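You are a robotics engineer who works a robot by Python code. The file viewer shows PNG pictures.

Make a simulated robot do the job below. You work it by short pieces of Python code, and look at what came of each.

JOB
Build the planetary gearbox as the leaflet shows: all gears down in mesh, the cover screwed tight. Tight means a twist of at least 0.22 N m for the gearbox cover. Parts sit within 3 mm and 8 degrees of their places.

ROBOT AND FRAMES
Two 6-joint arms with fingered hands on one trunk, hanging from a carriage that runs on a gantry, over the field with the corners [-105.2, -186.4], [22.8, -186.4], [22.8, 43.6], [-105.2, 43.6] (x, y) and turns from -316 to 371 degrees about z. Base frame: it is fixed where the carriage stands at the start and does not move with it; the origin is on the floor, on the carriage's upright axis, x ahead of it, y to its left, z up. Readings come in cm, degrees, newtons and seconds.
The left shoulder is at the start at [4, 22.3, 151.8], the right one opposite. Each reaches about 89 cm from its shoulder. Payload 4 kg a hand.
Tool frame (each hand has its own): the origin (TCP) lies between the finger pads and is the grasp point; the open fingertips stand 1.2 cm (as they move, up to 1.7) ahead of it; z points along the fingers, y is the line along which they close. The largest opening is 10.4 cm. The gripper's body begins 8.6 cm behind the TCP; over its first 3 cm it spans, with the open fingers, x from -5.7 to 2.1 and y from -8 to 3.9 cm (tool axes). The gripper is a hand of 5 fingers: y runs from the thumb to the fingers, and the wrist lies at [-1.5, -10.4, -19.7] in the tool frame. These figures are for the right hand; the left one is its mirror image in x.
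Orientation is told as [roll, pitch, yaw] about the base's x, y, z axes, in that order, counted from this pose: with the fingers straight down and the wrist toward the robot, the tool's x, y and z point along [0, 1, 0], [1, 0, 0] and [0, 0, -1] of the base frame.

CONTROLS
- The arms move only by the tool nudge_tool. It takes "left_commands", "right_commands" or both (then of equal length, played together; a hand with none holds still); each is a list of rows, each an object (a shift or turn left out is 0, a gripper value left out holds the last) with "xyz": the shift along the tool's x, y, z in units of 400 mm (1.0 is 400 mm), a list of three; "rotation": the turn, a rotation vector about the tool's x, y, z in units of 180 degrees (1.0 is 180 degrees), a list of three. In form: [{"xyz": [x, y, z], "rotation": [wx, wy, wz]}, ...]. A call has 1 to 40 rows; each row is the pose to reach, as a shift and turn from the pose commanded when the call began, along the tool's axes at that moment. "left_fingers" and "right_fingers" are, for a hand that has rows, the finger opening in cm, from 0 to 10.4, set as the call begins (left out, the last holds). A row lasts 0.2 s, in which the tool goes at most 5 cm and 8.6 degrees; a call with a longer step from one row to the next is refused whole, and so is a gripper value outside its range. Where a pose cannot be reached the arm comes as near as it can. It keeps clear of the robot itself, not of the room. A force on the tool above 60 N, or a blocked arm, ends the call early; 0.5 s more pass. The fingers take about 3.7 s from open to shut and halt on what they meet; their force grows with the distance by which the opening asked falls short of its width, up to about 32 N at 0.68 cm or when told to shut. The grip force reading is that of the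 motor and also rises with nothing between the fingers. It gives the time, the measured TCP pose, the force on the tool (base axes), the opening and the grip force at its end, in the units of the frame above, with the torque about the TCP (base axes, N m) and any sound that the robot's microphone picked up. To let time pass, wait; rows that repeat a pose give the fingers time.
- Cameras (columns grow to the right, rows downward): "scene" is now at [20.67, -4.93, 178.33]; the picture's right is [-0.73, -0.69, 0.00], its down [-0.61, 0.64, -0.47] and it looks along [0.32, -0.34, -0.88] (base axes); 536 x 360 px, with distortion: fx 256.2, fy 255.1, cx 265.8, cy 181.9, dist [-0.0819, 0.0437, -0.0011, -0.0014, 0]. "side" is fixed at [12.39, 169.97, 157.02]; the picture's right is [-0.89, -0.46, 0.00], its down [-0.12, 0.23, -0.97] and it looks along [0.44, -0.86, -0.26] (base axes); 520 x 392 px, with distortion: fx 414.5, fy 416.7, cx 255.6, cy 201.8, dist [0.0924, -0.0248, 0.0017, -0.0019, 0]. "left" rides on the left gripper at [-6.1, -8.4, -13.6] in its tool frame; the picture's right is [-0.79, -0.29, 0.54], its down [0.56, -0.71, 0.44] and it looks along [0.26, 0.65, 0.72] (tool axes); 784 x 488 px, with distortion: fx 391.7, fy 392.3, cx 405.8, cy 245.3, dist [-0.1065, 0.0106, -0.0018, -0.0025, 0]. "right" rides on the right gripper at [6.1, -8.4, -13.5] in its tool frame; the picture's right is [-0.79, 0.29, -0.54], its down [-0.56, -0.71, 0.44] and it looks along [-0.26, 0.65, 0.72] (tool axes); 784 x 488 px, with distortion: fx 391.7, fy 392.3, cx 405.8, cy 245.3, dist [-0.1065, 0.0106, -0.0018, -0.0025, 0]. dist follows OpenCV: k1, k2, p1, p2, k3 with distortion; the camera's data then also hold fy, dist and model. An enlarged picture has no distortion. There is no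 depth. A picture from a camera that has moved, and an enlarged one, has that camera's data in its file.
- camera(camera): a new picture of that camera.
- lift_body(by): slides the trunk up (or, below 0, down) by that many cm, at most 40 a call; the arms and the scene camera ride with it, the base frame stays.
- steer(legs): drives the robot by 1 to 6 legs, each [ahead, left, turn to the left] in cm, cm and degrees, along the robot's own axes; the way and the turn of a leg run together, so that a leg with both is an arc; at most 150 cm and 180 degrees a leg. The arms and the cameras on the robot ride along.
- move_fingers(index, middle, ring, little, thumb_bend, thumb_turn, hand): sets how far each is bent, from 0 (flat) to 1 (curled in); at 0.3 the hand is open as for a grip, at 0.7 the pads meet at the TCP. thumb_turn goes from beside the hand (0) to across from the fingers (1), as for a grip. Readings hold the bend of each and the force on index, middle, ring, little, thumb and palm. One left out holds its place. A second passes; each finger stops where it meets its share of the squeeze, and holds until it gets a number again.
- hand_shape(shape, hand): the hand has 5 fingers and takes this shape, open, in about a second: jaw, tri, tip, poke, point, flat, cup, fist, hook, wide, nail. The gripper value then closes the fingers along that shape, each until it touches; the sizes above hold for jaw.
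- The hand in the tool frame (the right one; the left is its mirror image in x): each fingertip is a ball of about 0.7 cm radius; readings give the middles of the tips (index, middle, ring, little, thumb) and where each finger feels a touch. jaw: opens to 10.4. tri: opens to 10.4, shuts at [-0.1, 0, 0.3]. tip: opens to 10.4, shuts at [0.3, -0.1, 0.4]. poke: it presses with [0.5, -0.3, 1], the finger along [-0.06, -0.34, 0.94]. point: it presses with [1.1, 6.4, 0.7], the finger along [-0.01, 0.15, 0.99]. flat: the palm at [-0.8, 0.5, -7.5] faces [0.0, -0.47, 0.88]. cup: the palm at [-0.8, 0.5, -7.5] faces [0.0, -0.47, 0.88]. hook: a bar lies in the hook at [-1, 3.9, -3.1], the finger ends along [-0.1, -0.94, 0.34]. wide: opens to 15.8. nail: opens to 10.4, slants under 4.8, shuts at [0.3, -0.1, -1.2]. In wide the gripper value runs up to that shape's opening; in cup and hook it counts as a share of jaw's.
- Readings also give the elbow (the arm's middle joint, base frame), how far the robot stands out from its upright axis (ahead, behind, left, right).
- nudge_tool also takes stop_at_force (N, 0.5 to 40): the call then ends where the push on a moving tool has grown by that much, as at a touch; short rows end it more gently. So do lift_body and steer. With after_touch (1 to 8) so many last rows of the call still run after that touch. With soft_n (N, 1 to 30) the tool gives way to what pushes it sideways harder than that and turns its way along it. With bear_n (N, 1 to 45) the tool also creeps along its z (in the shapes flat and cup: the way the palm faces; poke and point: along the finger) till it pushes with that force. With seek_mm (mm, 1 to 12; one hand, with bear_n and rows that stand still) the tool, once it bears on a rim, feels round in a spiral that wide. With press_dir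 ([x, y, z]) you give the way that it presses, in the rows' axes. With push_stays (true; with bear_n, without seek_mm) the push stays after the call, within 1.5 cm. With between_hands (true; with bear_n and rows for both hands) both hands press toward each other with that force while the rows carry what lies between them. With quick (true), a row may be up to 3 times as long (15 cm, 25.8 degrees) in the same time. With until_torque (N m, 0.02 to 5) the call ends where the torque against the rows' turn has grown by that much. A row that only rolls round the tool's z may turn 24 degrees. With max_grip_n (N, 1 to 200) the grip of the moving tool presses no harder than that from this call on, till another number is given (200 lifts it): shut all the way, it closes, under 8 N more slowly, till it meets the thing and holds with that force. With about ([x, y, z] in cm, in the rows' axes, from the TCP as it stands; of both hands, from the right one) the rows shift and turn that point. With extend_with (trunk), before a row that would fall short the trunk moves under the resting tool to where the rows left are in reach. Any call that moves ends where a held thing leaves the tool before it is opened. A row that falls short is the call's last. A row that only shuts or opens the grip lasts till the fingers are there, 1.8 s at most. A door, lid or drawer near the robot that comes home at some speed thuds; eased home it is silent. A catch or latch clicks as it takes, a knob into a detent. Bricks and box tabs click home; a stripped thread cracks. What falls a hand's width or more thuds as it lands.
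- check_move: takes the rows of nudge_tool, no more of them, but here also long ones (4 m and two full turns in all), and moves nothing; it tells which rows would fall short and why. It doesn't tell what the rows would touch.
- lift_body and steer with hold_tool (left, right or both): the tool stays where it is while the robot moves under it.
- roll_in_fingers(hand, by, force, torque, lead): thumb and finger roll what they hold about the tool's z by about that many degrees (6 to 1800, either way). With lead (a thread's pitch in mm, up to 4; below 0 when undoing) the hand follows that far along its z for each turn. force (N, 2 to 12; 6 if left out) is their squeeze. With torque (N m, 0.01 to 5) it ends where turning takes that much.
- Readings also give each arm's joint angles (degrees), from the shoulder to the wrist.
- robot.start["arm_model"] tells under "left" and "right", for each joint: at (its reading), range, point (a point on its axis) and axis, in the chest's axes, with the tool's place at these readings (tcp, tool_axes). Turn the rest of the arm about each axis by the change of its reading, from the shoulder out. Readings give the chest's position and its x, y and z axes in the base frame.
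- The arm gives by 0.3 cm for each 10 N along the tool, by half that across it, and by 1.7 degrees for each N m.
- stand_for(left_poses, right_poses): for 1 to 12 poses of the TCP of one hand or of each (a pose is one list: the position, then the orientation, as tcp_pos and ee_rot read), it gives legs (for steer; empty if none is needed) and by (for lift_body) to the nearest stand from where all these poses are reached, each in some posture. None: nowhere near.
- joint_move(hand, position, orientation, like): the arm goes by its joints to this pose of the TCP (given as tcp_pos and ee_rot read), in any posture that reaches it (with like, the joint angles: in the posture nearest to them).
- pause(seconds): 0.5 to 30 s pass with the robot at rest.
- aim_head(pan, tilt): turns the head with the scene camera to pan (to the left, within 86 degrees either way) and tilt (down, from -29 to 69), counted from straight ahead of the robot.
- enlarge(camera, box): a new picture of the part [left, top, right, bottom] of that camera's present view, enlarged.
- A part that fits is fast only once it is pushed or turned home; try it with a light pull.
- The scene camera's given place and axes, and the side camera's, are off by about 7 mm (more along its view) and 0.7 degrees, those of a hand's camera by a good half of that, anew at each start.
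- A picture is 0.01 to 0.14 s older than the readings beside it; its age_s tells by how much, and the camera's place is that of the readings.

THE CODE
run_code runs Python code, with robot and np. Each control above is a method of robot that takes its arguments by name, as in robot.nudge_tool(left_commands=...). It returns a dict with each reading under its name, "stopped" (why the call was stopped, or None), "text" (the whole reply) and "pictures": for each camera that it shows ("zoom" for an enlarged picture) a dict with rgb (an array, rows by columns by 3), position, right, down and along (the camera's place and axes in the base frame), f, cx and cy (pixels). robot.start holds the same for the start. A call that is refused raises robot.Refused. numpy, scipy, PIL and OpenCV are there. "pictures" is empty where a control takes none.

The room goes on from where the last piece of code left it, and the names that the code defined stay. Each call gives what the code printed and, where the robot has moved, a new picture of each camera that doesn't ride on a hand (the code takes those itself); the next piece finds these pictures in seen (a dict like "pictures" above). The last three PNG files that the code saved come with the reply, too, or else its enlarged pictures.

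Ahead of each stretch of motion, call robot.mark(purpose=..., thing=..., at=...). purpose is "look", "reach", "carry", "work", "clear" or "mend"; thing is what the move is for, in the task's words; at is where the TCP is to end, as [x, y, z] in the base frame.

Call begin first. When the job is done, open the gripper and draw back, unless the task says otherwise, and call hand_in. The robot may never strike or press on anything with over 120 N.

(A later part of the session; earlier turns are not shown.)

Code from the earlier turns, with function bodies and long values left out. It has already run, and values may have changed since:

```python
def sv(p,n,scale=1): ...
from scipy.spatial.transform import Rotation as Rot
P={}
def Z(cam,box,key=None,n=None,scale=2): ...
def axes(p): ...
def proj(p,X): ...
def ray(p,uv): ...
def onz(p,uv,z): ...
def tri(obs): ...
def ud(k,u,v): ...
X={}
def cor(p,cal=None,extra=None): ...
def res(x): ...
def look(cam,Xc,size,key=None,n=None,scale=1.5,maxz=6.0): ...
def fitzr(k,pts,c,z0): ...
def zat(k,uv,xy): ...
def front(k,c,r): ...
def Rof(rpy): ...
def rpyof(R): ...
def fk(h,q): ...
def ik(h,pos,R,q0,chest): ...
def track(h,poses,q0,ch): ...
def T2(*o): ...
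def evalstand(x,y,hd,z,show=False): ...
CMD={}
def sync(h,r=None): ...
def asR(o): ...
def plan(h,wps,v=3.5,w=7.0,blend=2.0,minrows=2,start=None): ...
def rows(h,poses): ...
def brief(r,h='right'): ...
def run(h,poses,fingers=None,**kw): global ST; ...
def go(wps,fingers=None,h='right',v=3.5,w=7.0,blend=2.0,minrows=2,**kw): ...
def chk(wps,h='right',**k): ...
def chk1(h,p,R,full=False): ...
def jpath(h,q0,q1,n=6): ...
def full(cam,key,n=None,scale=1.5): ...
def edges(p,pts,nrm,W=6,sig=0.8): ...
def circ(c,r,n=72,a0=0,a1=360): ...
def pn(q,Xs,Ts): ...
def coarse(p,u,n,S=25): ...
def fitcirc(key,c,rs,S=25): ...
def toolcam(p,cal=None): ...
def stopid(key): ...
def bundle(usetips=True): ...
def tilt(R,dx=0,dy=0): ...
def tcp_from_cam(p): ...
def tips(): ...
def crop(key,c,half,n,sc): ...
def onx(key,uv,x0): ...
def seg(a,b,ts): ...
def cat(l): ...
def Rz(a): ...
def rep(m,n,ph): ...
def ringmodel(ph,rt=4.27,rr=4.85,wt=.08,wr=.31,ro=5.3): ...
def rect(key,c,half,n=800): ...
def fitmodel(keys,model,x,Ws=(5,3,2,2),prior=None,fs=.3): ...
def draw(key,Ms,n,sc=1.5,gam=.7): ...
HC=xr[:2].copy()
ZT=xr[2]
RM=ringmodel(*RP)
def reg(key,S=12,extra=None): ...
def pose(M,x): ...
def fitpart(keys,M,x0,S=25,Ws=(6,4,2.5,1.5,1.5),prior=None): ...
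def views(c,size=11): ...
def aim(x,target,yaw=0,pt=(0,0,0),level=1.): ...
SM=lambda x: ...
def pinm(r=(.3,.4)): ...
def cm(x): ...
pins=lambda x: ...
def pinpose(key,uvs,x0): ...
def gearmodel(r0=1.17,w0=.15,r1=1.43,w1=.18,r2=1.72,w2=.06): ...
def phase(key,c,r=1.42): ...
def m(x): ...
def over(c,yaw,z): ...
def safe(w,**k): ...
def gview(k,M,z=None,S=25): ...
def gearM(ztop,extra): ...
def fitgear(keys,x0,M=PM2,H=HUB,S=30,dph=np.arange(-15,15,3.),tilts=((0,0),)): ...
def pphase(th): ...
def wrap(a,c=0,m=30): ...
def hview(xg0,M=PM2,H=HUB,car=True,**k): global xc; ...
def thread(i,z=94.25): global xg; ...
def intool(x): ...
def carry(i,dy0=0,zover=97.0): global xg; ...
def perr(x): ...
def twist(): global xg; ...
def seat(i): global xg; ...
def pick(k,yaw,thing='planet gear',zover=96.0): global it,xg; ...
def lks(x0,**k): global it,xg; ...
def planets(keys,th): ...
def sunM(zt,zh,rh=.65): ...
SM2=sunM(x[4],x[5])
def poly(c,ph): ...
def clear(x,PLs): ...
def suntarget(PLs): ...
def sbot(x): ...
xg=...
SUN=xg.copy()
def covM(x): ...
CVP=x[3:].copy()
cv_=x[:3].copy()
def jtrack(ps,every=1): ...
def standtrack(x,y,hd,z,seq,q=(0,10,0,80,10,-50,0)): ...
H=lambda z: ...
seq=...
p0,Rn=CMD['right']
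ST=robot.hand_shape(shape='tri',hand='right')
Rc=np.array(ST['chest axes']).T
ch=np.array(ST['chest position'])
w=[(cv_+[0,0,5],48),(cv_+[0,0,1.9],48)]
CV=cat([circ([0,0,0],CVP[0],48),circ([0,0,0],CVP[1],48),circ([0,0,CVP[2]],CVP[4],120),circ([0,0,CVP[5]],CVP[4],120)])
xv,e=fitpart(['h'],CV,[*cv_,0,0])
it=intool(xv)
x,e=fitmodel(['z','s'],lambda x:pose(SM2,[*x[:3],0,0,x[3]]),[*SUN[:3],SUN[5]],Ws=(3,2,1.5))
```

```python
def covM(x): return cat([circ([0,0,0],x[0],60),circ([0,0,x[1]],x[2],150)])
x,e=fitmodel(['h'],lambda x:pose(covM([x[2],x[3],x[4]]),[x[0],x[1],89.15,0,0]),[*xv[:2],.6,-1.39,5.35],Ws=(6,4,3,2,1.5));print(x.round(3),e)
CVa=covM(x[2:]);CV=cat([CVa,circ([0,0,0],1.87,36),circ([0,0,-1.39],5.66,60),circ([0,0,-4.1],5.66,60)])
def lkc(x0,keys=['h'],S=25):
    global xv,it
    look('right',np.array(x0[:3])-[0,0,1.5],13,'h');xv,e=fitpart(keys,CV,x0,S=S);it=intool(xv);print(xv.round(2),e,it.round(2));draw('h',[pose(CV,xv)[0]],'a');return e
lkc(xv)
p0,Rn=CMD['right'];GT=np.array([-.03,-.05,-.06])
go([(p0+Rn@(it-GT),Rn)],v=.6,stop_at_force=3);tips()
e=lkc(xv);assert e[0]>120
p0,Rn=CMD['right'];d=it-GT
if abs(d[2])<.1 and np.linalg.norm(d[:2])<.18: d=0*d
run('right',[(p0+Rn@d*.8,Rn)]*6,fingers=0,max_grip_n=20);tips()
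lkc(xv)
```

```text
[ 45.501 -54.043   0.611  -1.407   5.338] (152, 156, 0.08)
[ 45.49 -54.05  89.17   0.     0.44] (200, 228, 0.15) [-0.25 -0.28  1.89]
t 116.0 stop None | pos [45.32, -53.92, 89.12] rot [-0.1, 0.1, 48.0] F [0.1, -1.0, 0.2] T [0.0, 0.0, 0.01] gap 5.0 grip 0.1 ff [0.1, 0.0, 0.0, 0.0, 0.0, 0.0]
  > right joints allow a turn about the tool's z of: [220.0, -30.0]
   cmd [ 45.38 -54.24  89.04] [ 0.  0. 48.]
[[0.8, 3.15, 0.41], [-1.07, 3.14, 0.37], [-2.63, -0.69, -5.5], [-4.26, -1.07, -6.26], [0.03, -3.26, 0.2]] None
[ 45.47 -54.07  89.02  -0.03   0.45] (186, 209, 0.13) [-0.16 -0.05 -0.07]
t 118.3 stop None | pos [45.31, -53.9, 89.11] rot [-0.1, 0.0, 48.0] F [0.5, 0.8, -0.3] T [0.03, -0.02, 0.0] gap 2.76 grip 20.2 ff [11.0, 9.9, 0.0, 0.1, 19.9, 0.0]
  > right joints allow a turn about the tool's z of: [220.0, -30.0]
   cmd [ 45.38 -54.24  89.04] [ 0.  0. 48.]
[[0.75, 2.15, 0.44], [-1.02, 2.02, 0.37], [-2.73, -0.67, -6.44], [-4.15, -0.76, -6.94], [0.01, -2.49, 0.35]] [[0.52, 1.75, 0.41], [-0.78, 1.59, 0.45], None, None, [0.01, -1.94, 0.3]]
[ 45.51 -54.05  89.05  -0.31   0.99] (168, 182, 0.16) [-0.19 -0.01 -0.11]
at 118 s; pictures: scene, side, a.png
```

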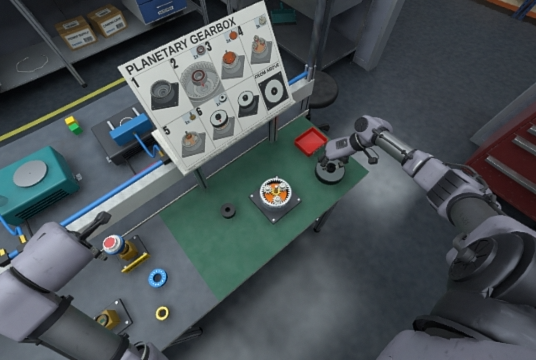

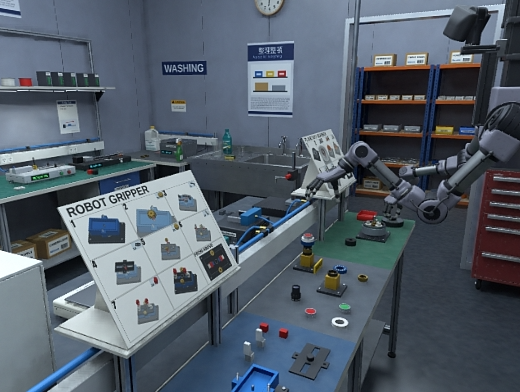

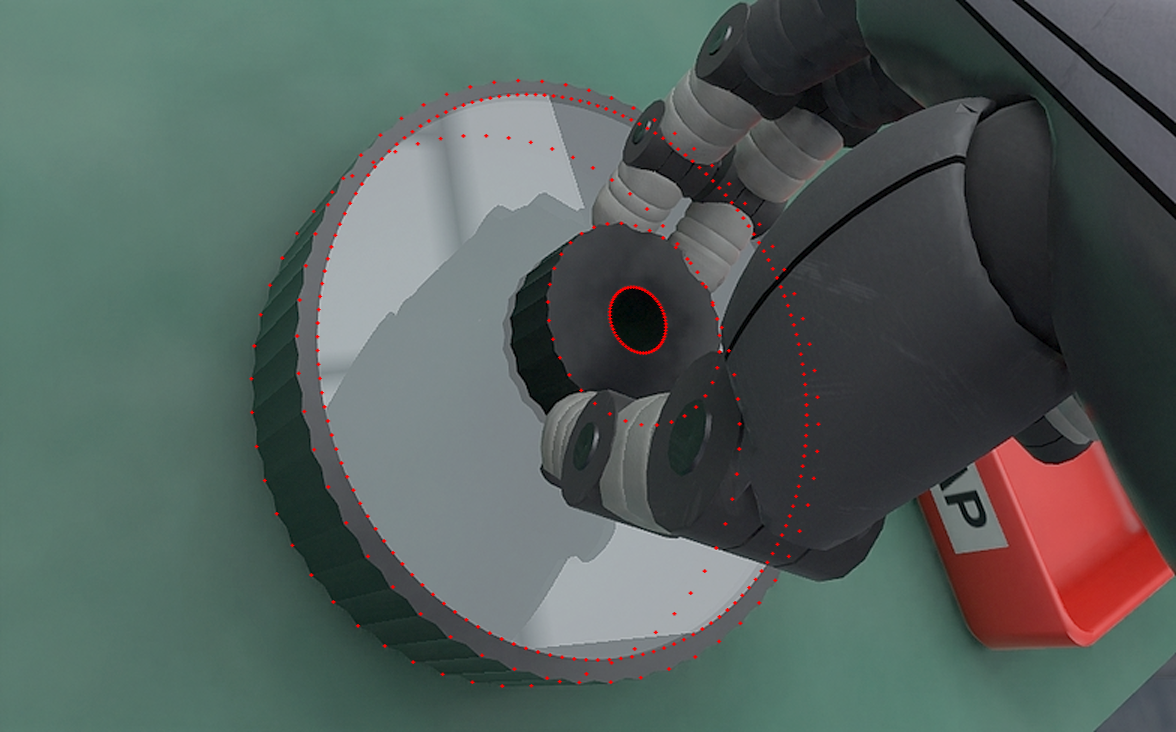

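```python
FIX={c:{k:np.array(P[key][k]) for k in('position','right','down','along')} for c,key in(('scene','z'),('side','s'))}
P['z_ref']=P['z'];P['s_ref']=P['s']
p0,Rn=CMD['right'];x=np.r_[p0+Rn@it,-.3,.5]
pa,Ra=aim(x,np.r_[HC+[0,-.04],98.1],yaw=46)
w=[(p0+[0,0,6],Rn),(np.r_[p0[:2]+[.8,4],101.2],Rz(8)@Rn),(np.r_[pa[:2],101.2],Ra),(pa,Ra)];safe(w,v=2.6,blend=2.5);jtrack(plan('right',w,v=2.6,blend=2.5),3)
robot.mark(purpose='carry',thing='gearbox cover',at=[round(pa[0],1),round(pa[1],1),95.3])
go(w,v=2.6,blend=2.5);tips();print(ST['chest position'])
def cview(x0,S=20):
    global xv
    c=np.array(x0[:3])-[0,0,3]
    look('right',c,15,'h');look('scene',c,5,'z');look('side',c,5,'s');P['z'].update(FIX['scene']);P['s'].update(FIX['side'])
    xh,e=fitpart(['h'],CV,x0,S=S);print('hand',xh.round(2),e,intool(xh).round(2))
    xv,e=fitpart(['z','s'],CV,xh,S=6,Ws=(3,2,1.5,1.5));print('fixed',xv.round(3),e,'off',(xv[:2]-HC).round(2))
    draw('h',[pose(CV,xh)[0],RM[0]+np.r_[HC,ZT]],'a');crop('s',c,(130,90),None,4);draw('sc',[pose(CV,xv)[0],RM[0][-90:]+np.r_[HC,ZT]],'b',1,1);crop('z',c,(130,120),None,4);draw('zc',[pose(CV,xv)[0],RM[0]+np.r_[HC,ZT]],'c',1,1)
cview([*HC,98.1,0,0])
```

```text
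[ 45.4 -54.2  89.9] [ 0.  0. 48.] [ -1.  51.   0.  67.  91. -60. -75.] 0.0 55
[ 45.5 -53.4  96.2] [ 0.  0. 50.] [-10.  62.   0.  81.  98. -56. -66.] 0.0 56
[ 46.5 -48.4 101.2] [ 0. -0. 59.] [-10.  66.   0.  92.  98. -60. -63.] 0.0 52
[ 48.  -41.3 101.2] [-0. -0. 73.] [  1.  52.   0.  95.  86. -78. -65.] 0.0 37
[ 49.4 -34.1 101.2] [-0. -0. 87.] [ 11.  38.   0.  96.  75. -95. -71.] 0.0 20
[ 50.1 -30.5  98.6] [-0. -1. 94.] [  15.   28.    0.   91.   67. -101.  -78.] 0.0 14
[ 50.1 -30.5  98. ] [-0. -1. 94.] [  15.   28.    0.   90.   66. -100.  -79.] 0.0 15
t 122.0 stop None | pos [50.12, -30.24, 97.99] rot [-0.4, -0.8, 93.9] F [0.0, 0.4, -0.6] T [0.02, 0.01, -0.01] gap 2.76 grip 20.0 ff [10.9, 10.0, 0.0, 0.1, 19.9, 0.0]
  > right joints allow a turn about the tool's z of: [210.0, -20.0]
   cmd [ 50.13 -30.47  97.99] [-0.2 -0.6 94. ]
[[0.75, 2.15, 0.44], [-1.02, 2.02, 0.37], [-2.74, -0.4, -6.61], [-4.25, -0.64, -7.01], [0.01, -2.49, 0.35]] [[0.53, 1.77, 0.38], [-0.83, 1.67, 0.34], None, None, [-0.04, -1.9, 0.2]]
[1.44, -1.6, 144.78]
hand [ 50.35 -30.16  98.13   0.29  -0.19] (180, 203, 0.14) [-0.19  0.01 -0.08]
fixed [ 50.294 -30.308  98.043  -0.106  -0.352] (396, 455, 0.19) off [-0.02  0.12]
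at 122 s; pictures: scene, side, a.png, b.png, c.png
```

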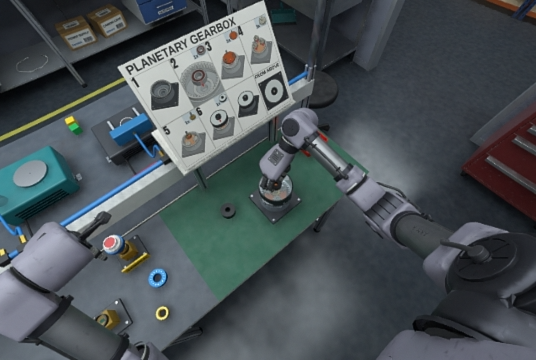

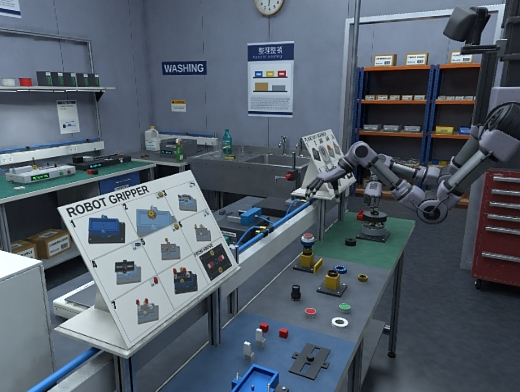

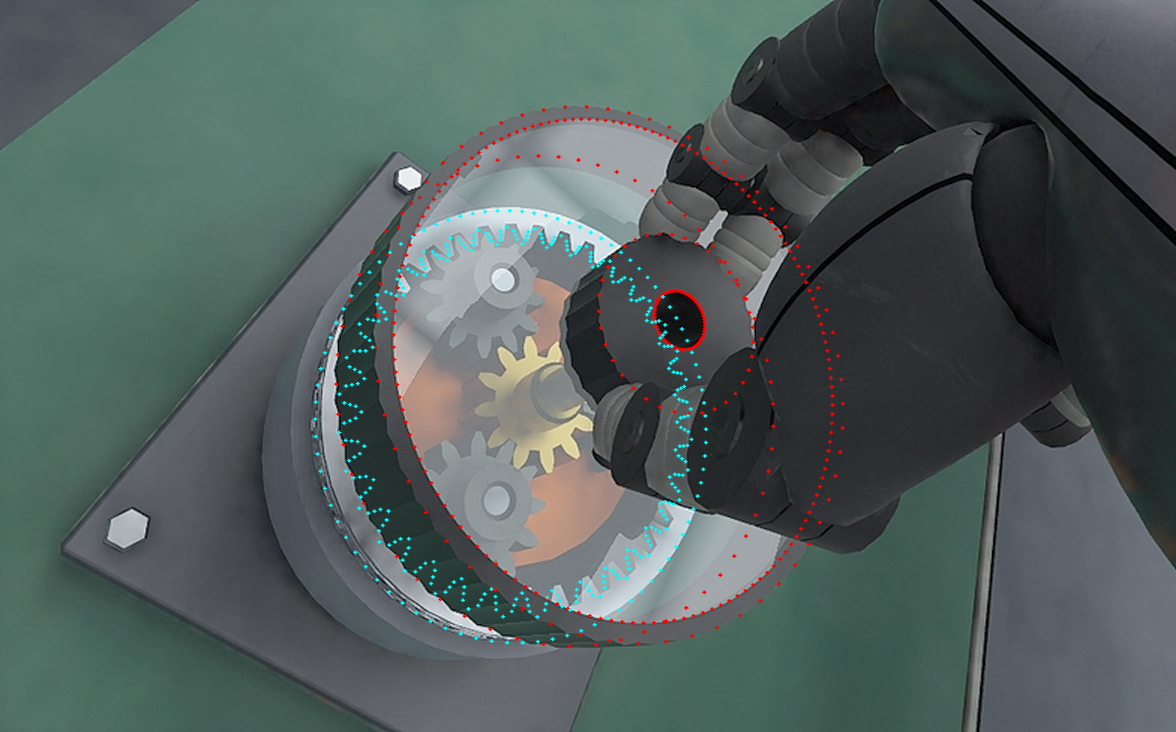

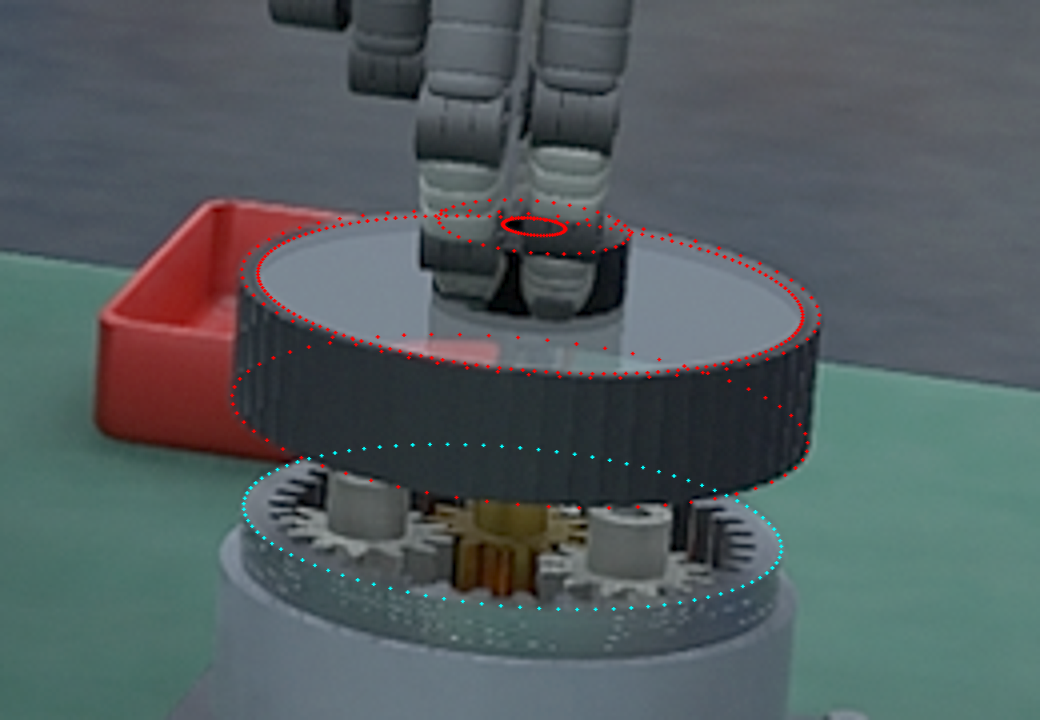

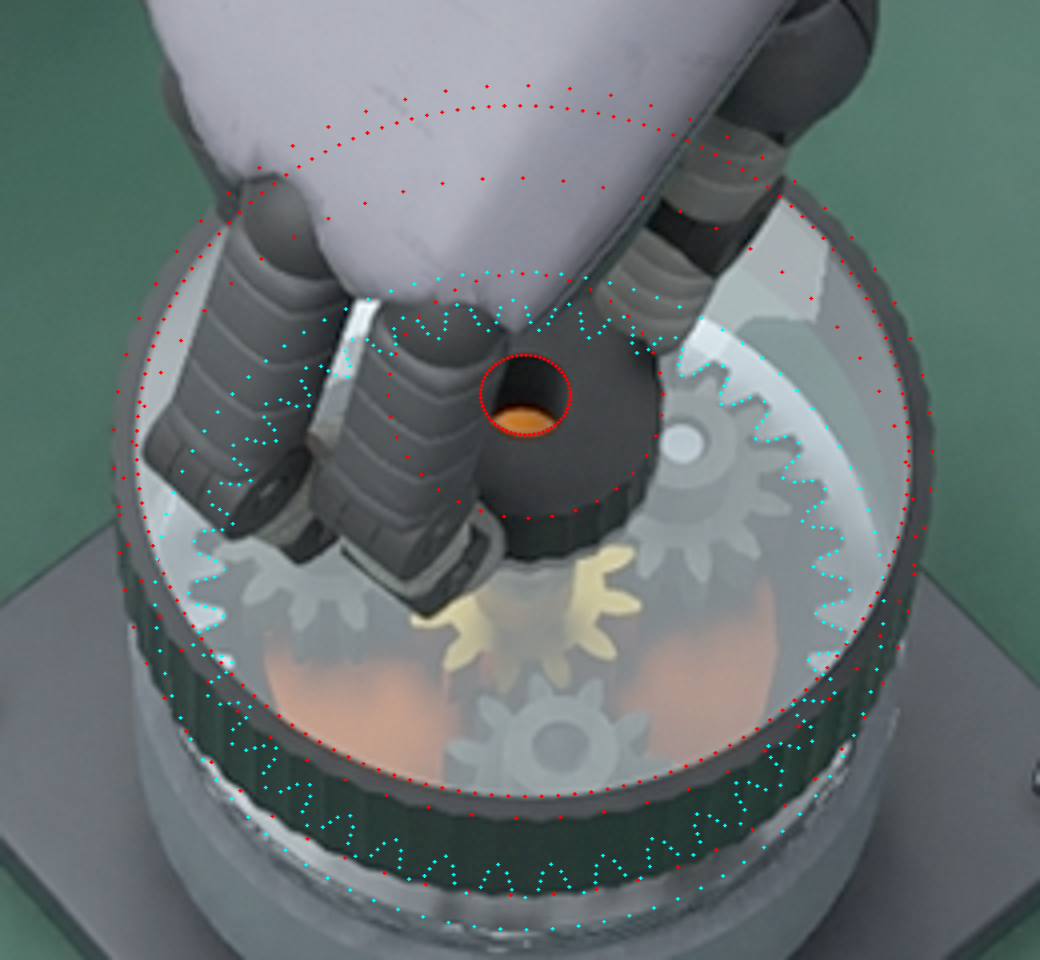

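```python
pa,Ra=aim(xv,np.r_[50.33,-30.48,97.7],level=.6);z0=ST['right_tcp_pos'][2]
go([(pa,Ra),(pa-[0,0,1.7],Ra)],v=.35,blend=.1,stop_at_force=2.5);tips()
cview([*HC,xv[2]+ST['right_tcp_pos'][2]-z0,0,0])
```

```text
t 124.2 stop None | pos [50.28, -30.34, 96.06] rot [-0.3, -0.8, 93.8] F [-0.4, 0.7, -1.5] T [-0.01, -0.02, 0.02] gap 2.76 grip 20.2 ff [10.8, 10.0, 0.0, 0.1, 19.8, 0.0]
  > right joints allow a turn about the tool's z of: [210.0, -20.0]
   cmd [ 50.16 -30.64  95.95] [ 0.  -0.6 94. ]
[[0.75, 2.15, 0.44], [-1.02, 2.02, 0.37], [-2.74, -0.4, -6.61], [-4.25, -0.64, -7.01], [0.01, -2.49, 0.35]] [[0.43, 1.75, 0.37], [-0.83, 1.62, 0.45], None, None, [0.02, -1.92, 0.35]]
hand [ 50.3  -30.42  95.96   0.15  -0.21] (180, 201, 0.12) [-0.19  0.   -0.08]
fixed [ 50.287 -30.424  96.111  -0.028  -0.311] (403, 455, 0.19) off [-0.03  0.  ]
at 124 s; pictures: scene, side, a.png, b.png, c.png
```

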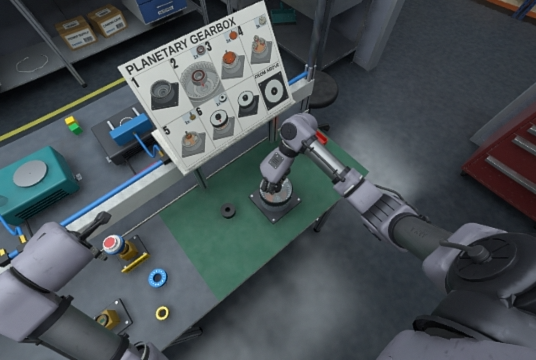

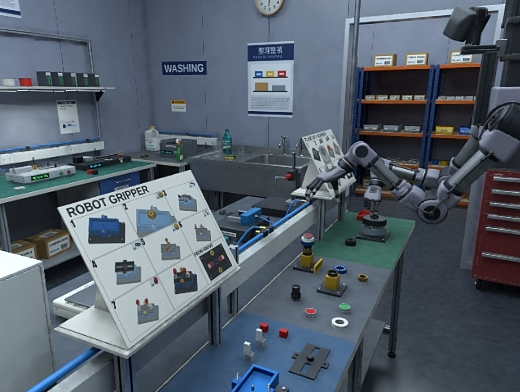

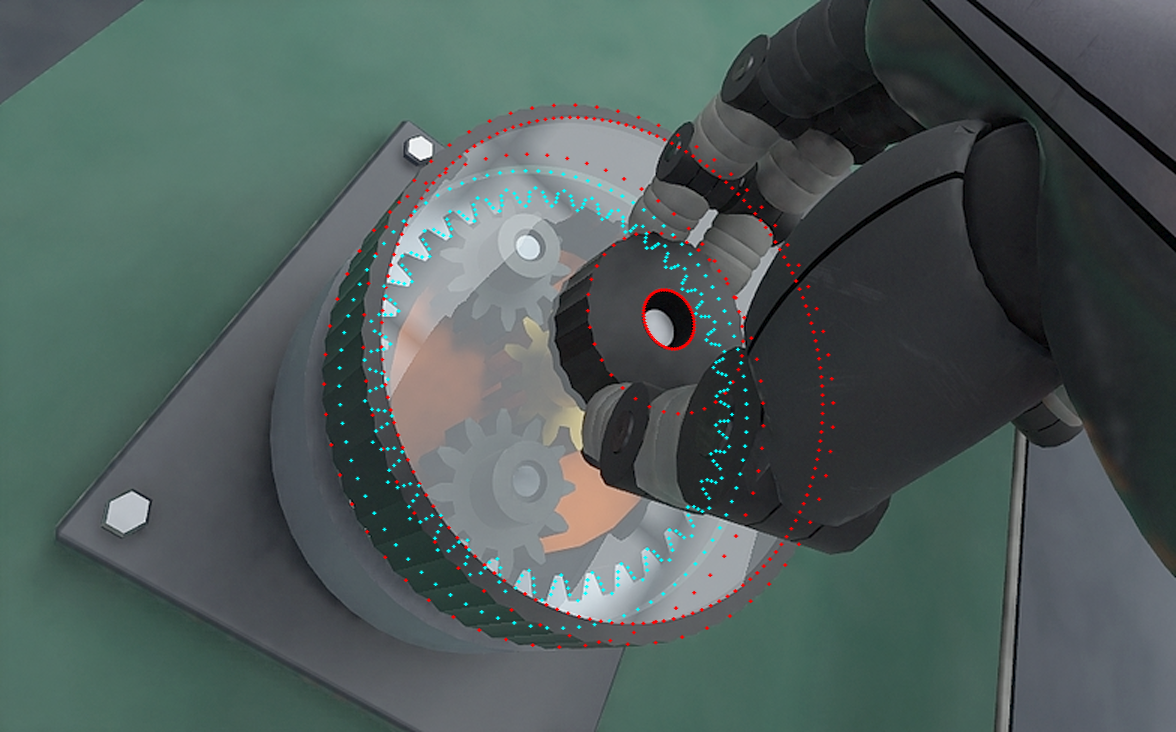

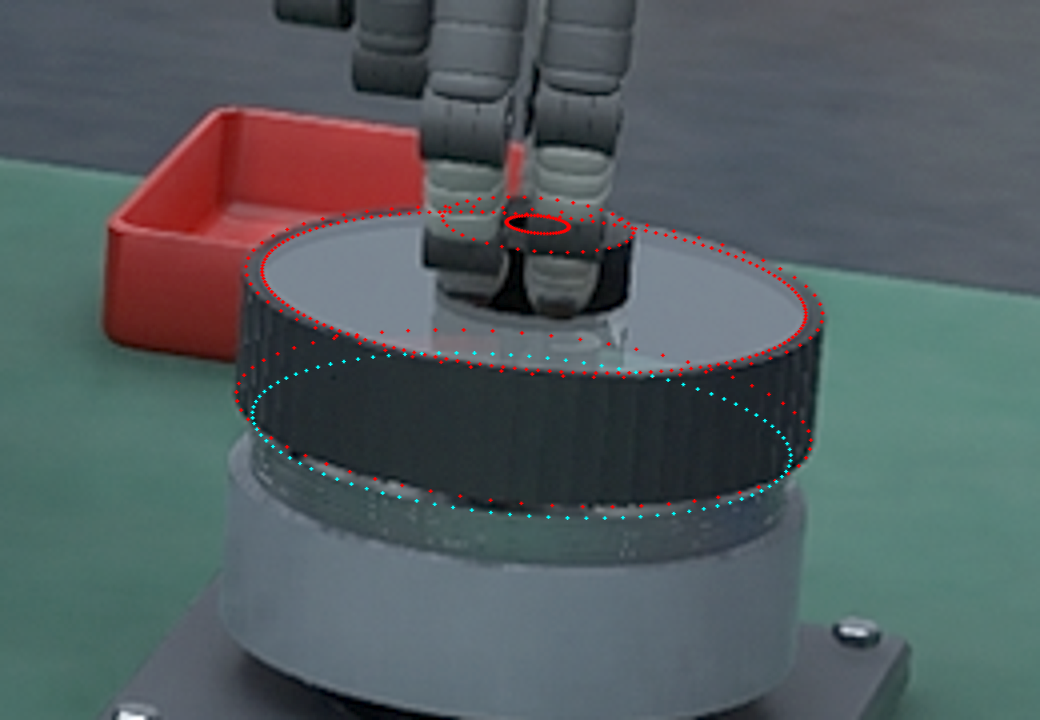

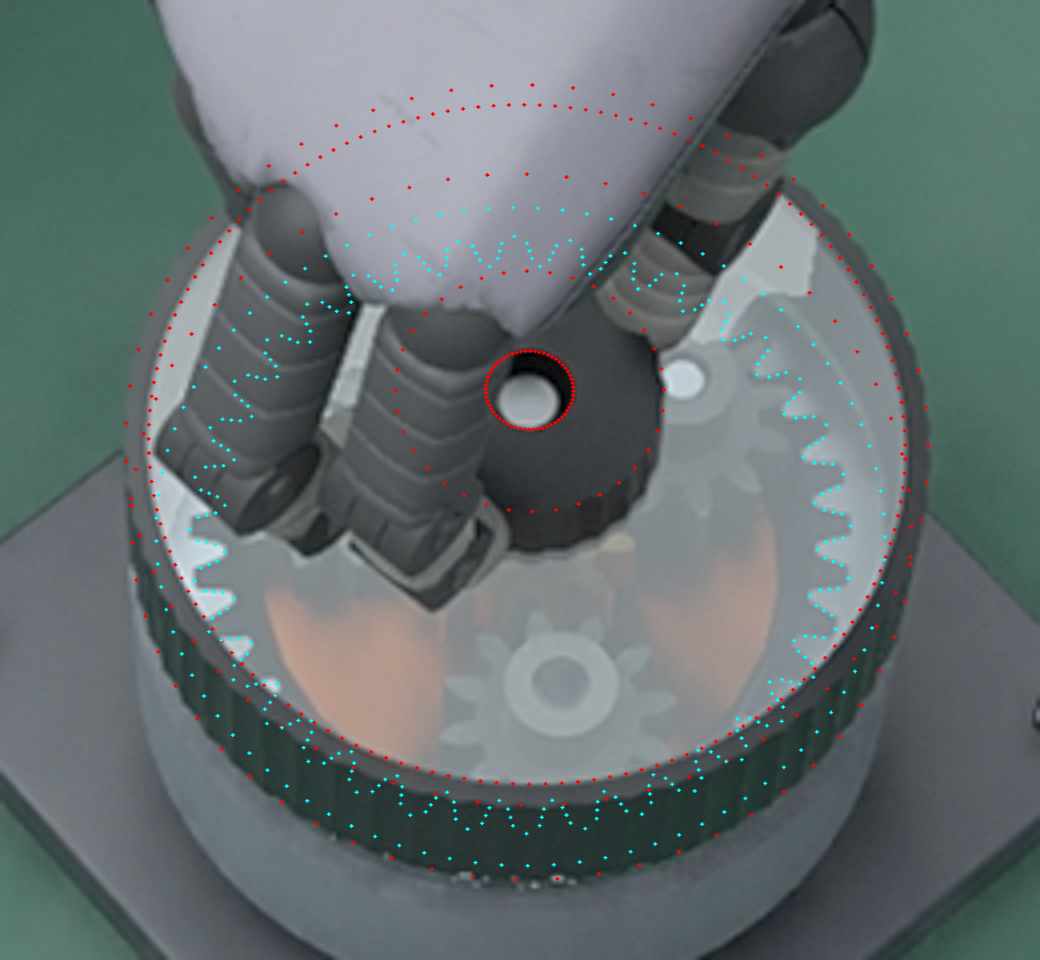

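```python
pa,Ra=aim(xv,np.r_[HC,94.7],level=.6);z0=ST['right_tcp_pos'][2];PRE=CMD['right']
go([(pa,Ra)],v=.18,stop_at_force=3.5);tips()
cview([*HC,xv[2]+ST['right_tcp_pos'][2]-z0,0,0])
```

```text
t 126.6 stop stopped in row 9 (right hand): the force on the tool changed by as much as was asked; the commanded pose now lies on the row's line, as far along as the tool got | pos [50.18, -30.45, 95.07] rot [0.1, -0.6, 93.9] F [-2.1, 0.0, 0.7] T [-0.01, 0.0, 0.01] gap 2.74 grip 20.1 ff [11.0, 9.3, 0.1, 0.1, 20.3, 0.0]
  > right joints allow a turn about the tool's z of: [220.0, -20.0]
  > stopped in row 9 (right hand): the force on the tool changed by as much as was asked; the commanded pose now lies on the row's line, as far along as the tool got
   cmd [ 50.18 -30.45  95.07] [ 0.1 -0.6 93.9]
[[0.75, 2.15, 0.44], [-1.02, 2.02, 0.37], [-2.74, -0.4, -6.61], [-4.25, -0.64, -7.01], [0.01, -2.49, 0.35]] [[0.48, 1.79, 0.39], [-0.84, 1.6, 0.45], None, None, [0.01, -1.86, 0.26]]
hand [ 50.35 -30.25  95.14   0.31  -0.01] (160, 191, 0.16) [-0.16 -0.01 -0.09]
fixed [ 50.327 -30.401  95.082  -0.092  -0.08 ] (400, 435, 0.2) off [0.01 0.03]
at 127 s; pictures: scene, side, a.png, b.png, c.png
```

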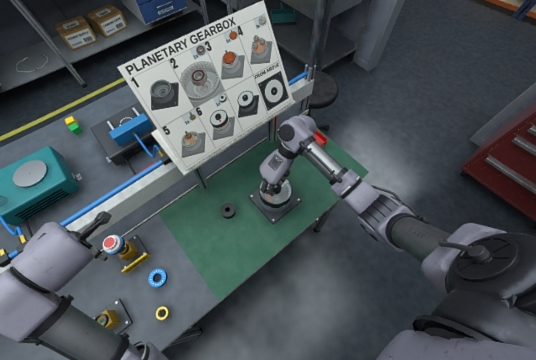

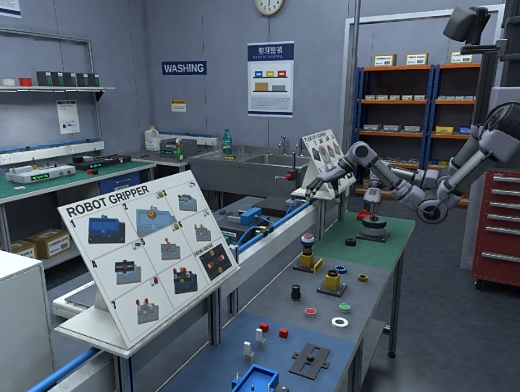

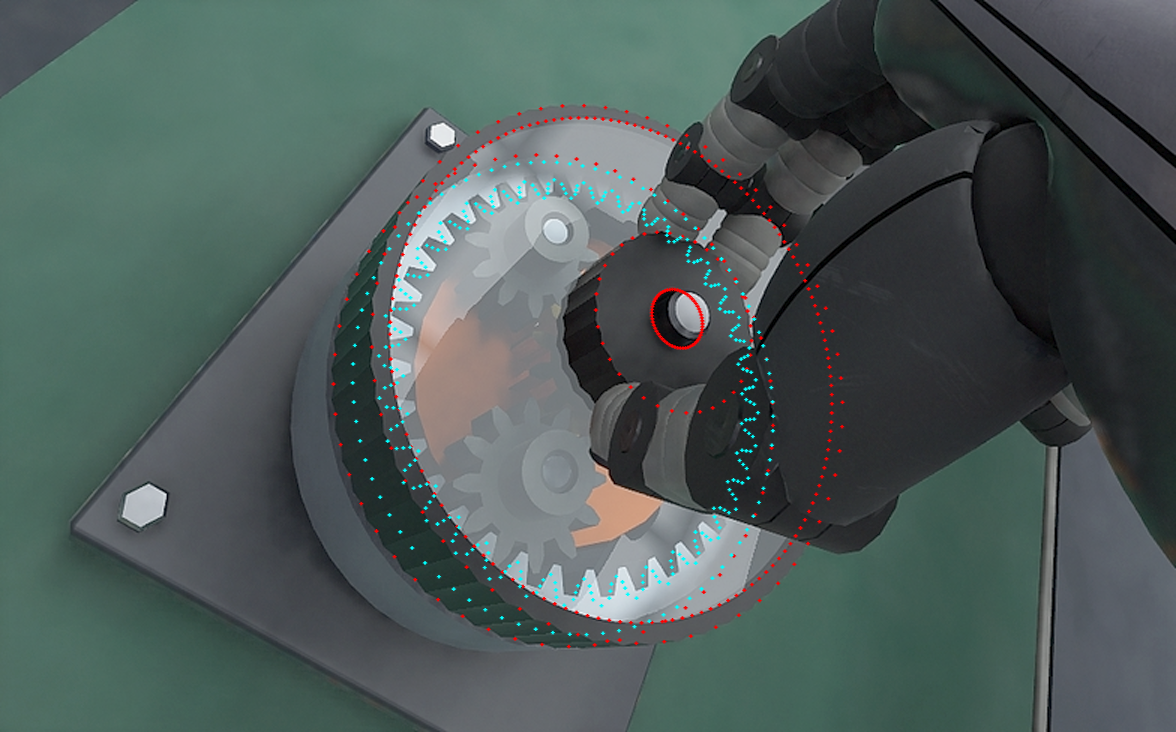

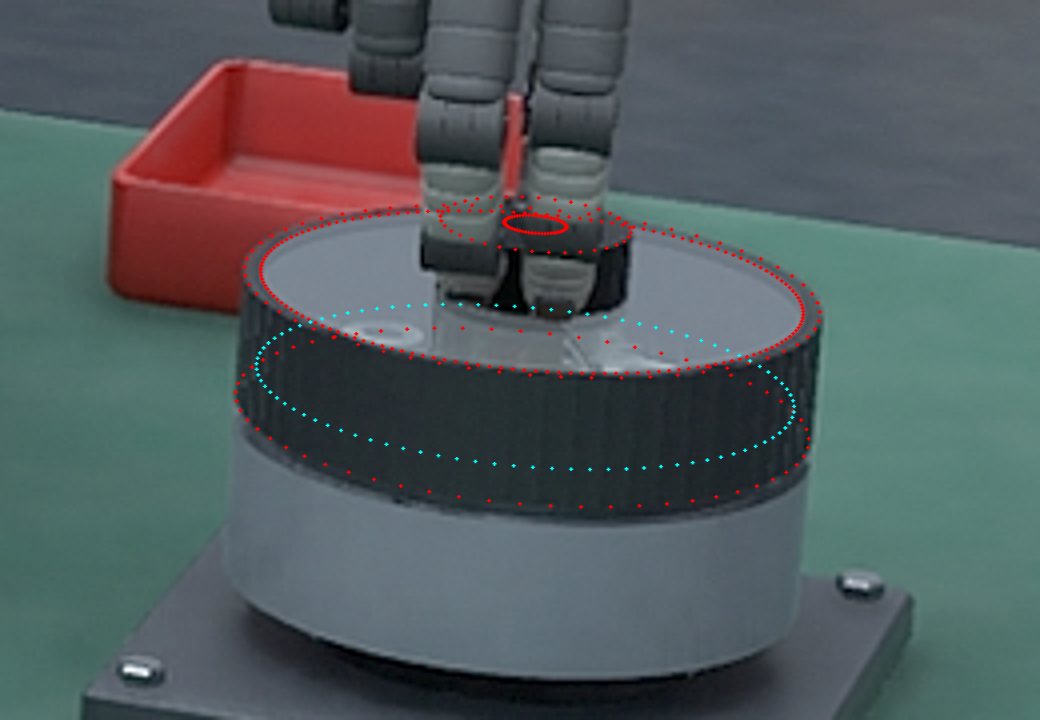

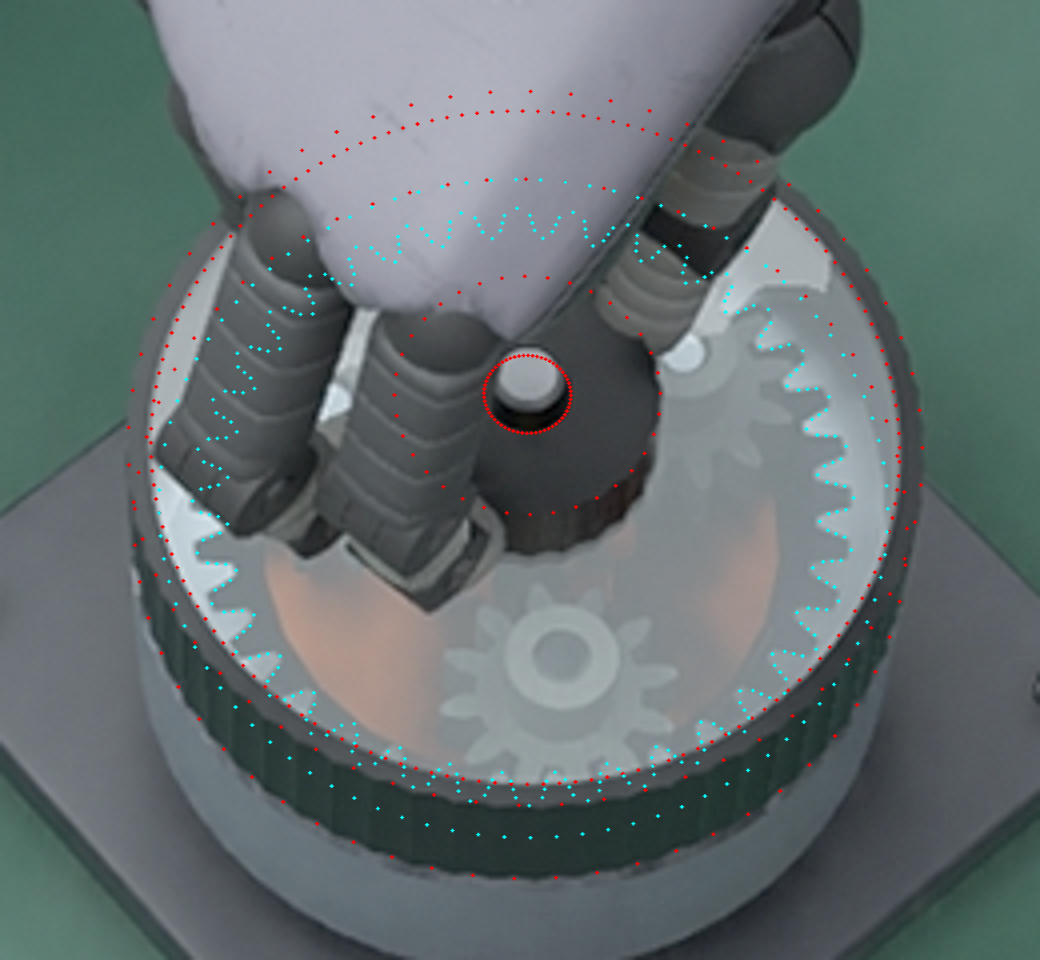

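```python
AX=np.array([-.17,0,0])
def turn(deg,step,dz=0.,dz0=0.,ax=None,ramp=True):
    p0,Rn=CMD['right'];c=p0+Rn@(AX if ax is None else ax)
    n=1
    while True:
        k=np.arange(n);vel=np.minimum(1,np.minimum((k+1)/3,(n-k)/3)) if ramp else np.ones(n)
        if vel.sum()*step>=abs(deg): break
        n+=1
    u=np.cumsum(vel)/vel.sum()
    return [(c+Rz(deg*t)@(p0-c)+[0,0,dz0+dz*t],Rz(deg*t)@Rn) for t in u]
ps=turn(-172,8,dz=-.15,dz0=-.06);jtrack(ps,4)
t=robot.check_move(right_commands=rows('right',ps))['text'].split('\n')[0];print(t);assert 'short' not in t
robot.mark(purpose='work',thing='gearbox cover',at=ps[-1][0].round(1).tolist())
run('right',ps,until_torque=.25);tips()
cview([*HC,94.95,0,0])
```

```text
[ 50.2 -30.4  95. ] [ 0. -1. 91.] [ 14.  26.   0.  86.  63. -96. -81.] 0.0 19
[ 50.2 -30.4  95. ] [ 0. -1. 63.] [  4.  29.   0.  98.  59. -77. -53.] 0.0 38
[ 50.3 -30.3  95. ] [ 0. -1. 31.] [ -4.  23.   0. 106.  36. -65. -20.] 0.0 38
[ 50.3 -30.3  94.9] [ 0. -1.  0.] [ -6.  12.   0. 107.   5. -64.  11.] 0.0 35
[ 50.4 -30.3  94.9] [  0.  -1. -31.] [ -2.   1.   0. 101. -22. -69.  40.] 0.0 24
[ 50.5 -30.4  94.9] [  0.  -1. -62.] [  4.  -4.   0.  91. -39. -82.  69.] 0.0 19
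[ 50.5 -30.4  94.9] [  0.  -1. -78.] [  9.  -5.   0.  85. -43. -90.  83.] 0.0 18
every row is in reach
t 131.8 stop None | pos [50.45, -30.46, 94.8] rot [0.3, -0.9, -78.1] F [-5.6, -3.5, 3.6] T [0.04, 0.04, 0.07] gap 2.69 grip 20.1 ff [11.8, 11.5, 0.0, 0.1, 20.1, 0.0]
  > right joints allow a turn about the tool's z of: [50.0, -200.0]
   cmd [ 50.52 -30.4   94.86] [  0.1  -0.6 -78.1]
[[0.65, 2.01, 0.39], [-1.03, 2.02, 0.3], [-2.74, -0.4, -6.61], [-4.25, -0.64, -7.01], [-0.07, -2.38, 0.26]] [[0.52, 1.74, 0.35], [-0.74, 1.68, 0.29], None, None, [0.02, -1.92, 0.25]]
hand [ 50.03 -30.38  95.14   0.2   -0.38] (172, 195, 0.18) [-0.26 -0.06 -0.15]
fixed [ 50.361 -30.344  95.076  -0.706  -0.648] (239, 284, 0.22) off [0.04 0.08]
at 132 s; pictures: scene, side, a.png, b.png, c.png
```

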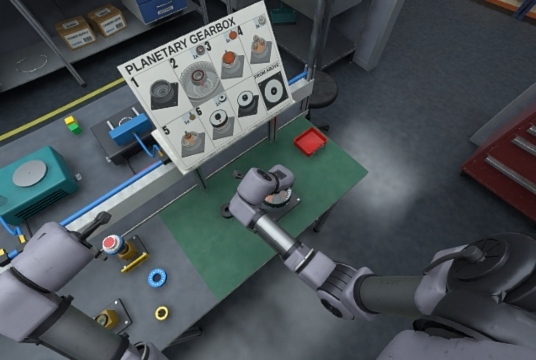

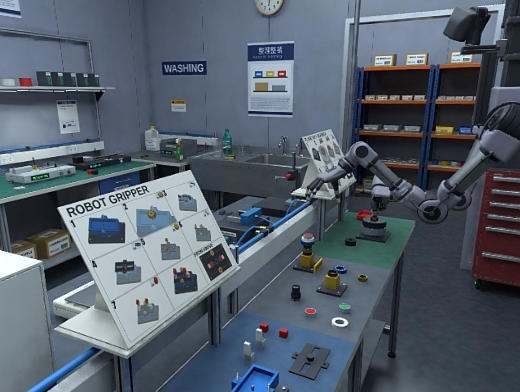

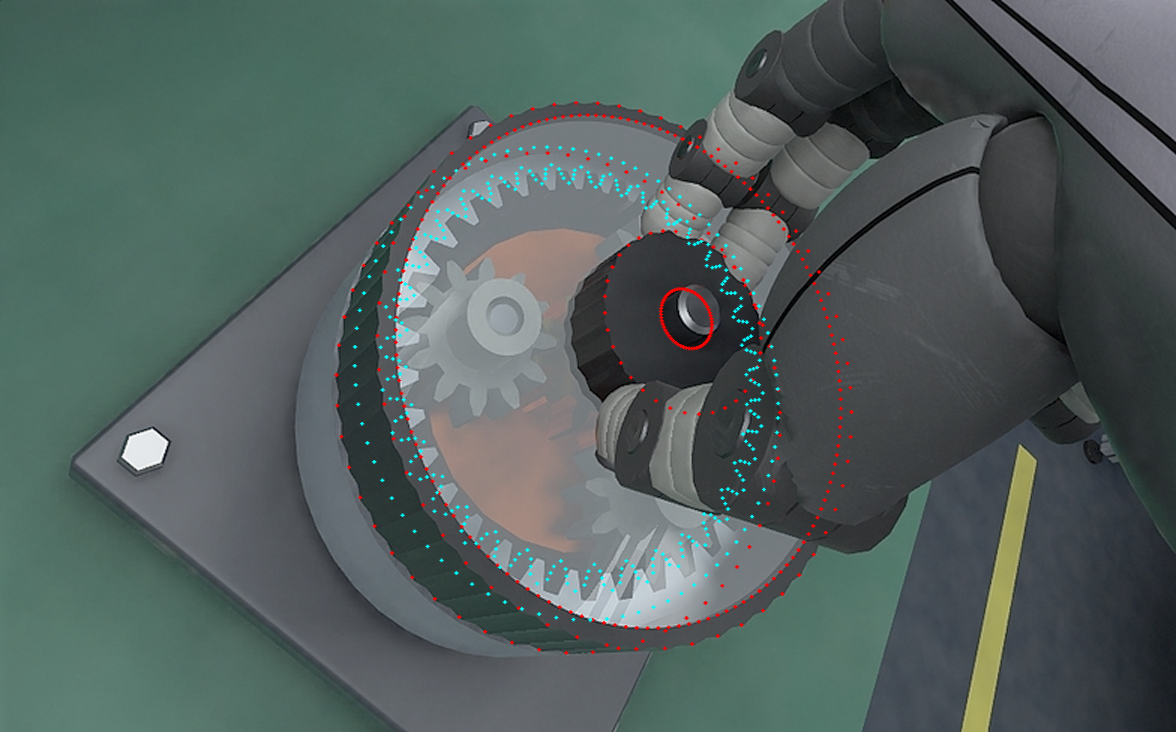

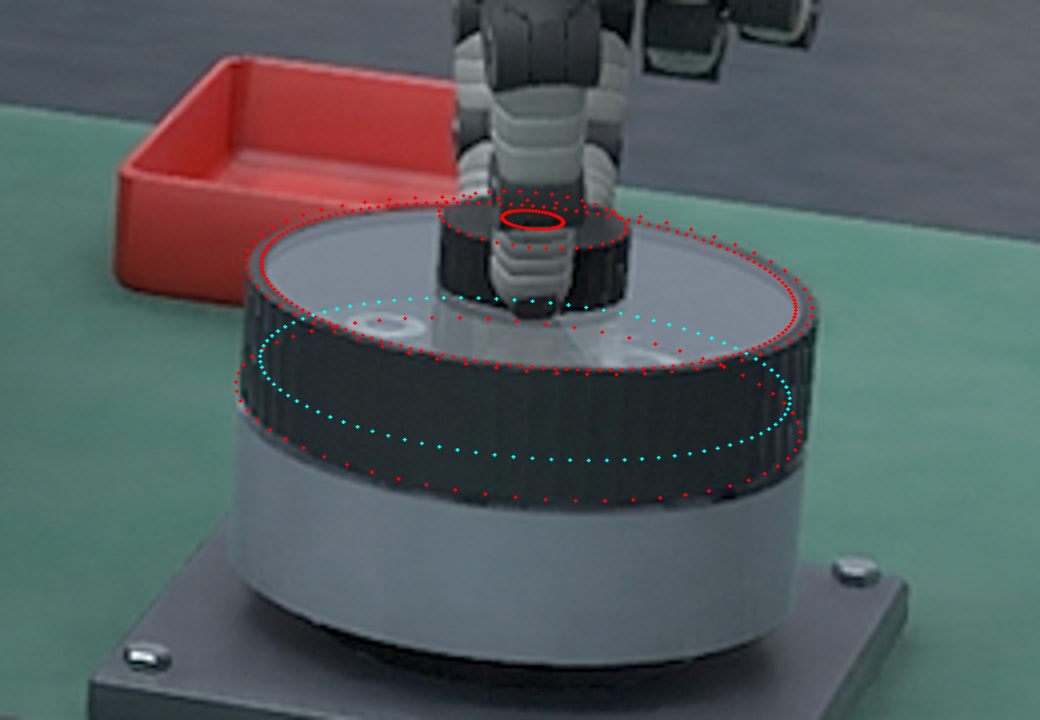

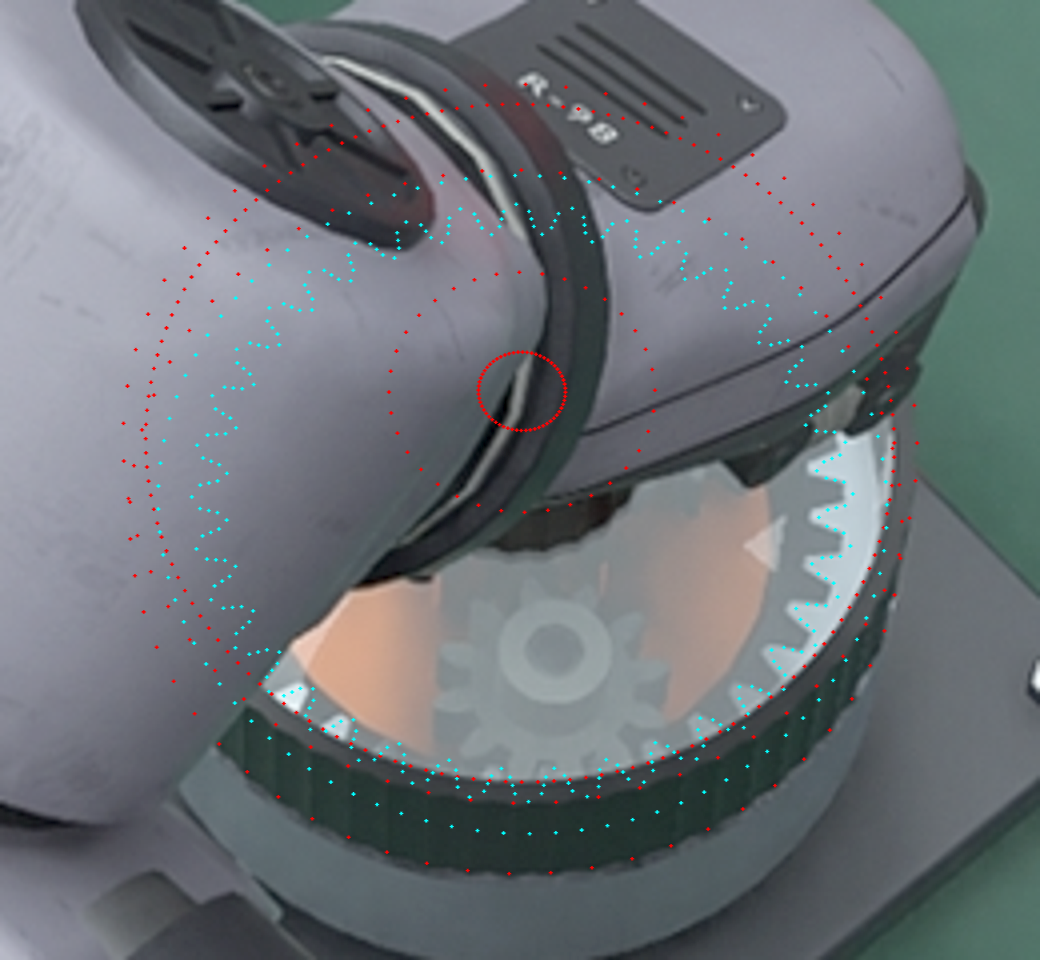

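```python
def coverz():
    look('side',np.r_[HC,92],5,'s');P['s'].update(FIX['side']);look('scene',np.r_[HC,92],5,'z');P['z'].update(FIX['scene'])
    x,e=fitmodel(['s'],lambda x:pose(CV,[*HC,x[0],0,0]),[95.0],Ws=(3,2,1.5));print('cover z (side)',x.round(3),e);return x[0]
coverz()
run('right',[CMD['right']],fingers=4.8);tips()
p0,Rn=CMD['right'];ps=turn(170,8.5)
Rend=Rof([0,0,92]);pend=np.r_[HC+[0,-.12],94.85]-Rend@AX
ps=turn(170,16);n=len(ps);dp=pend-ps[-1][0];dr=Rot.from_matrix(Rend@ps[-1][1].T).as_rotvec()
ps=[(p+dp*(i+1)/n,Rot.from_rotvec(dr*(i+1)/n).as_matrix()@R) for i,(p,R) in enumerate(ps)]
print(dp,np.degrees(dr))
assert max(ST['right_finger forces'])<.5 and ST['right_finger_gap']>4.4
run('right',ps,quick=True);tips()
cview([*HC,95.0,0,0]);coverz()
```

```text
cover z (side) [94.974] (190, 215, 0.19)
t 134.5 stop None | pos [50.37, -30.55, 94.94] rot [0.6, -0.9, -78.1] F [0.5, 0.2, -0.5] T [0.02, 0.0, 0.0] gap 4.9 grip 0.1 ff [0.0, 0.0, 0.0, 0.1, 0.0, 0.0]
  > right joints allow a turn about the tool's z of: [50.0, -200.0]
   cmd [ 50.52 -30.4   94.86] [  0.1  -0.6 -78.1]
[[0.79, 3.12, 0.47], [-1.02, 3.15, 0.41], [-2.61, -0.71, -5.53], [-4.16, -1.0, -6.14], [0.0, -3.18, 0.27]] None
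[-0.03114006 -0.10815741 -0.01      ] [-0.59624976 -0.1203576   0.09947546]
t 137.6 stop None | pos [50.35, -30.34, 94.79] rot [-0.2, -0.3, 92.0] F [0.7, 0.0, -0.6] T [-0.03, 0.05, -0.01] gap 4.89 grip 0.1 ff [0.1, 0.0, 0.0, 0.0, 0.2, 0.0]
  > right joints allow a turn about the tool's z of: [220.0, -30.0]
   cmd [ 50.15 -30.55  94.85] [ 0.  0. 92.]
[[0.79, 3.12, 0.47], [-0.93, 3.2, 0.38], [-2.64, -0.7, -5.46], [-4.19, -0.8, -6.21], [0.0, -3.18, 0.27]] None
hand [ 50.38 -30.26  95.09   0.     0.3 ] (186, 207, 0.13) [-0.11  0.05 -0.26]
fixed [ 50.311 -30.403  94.988  -0.08   -0.066] (386, 445, 0.18) off [-0.01  0.02]
cover z (side) [94.977] (203, 229, 0.16)
at 138 s; pictures: scene, side, a.png, b.png, c.png
```

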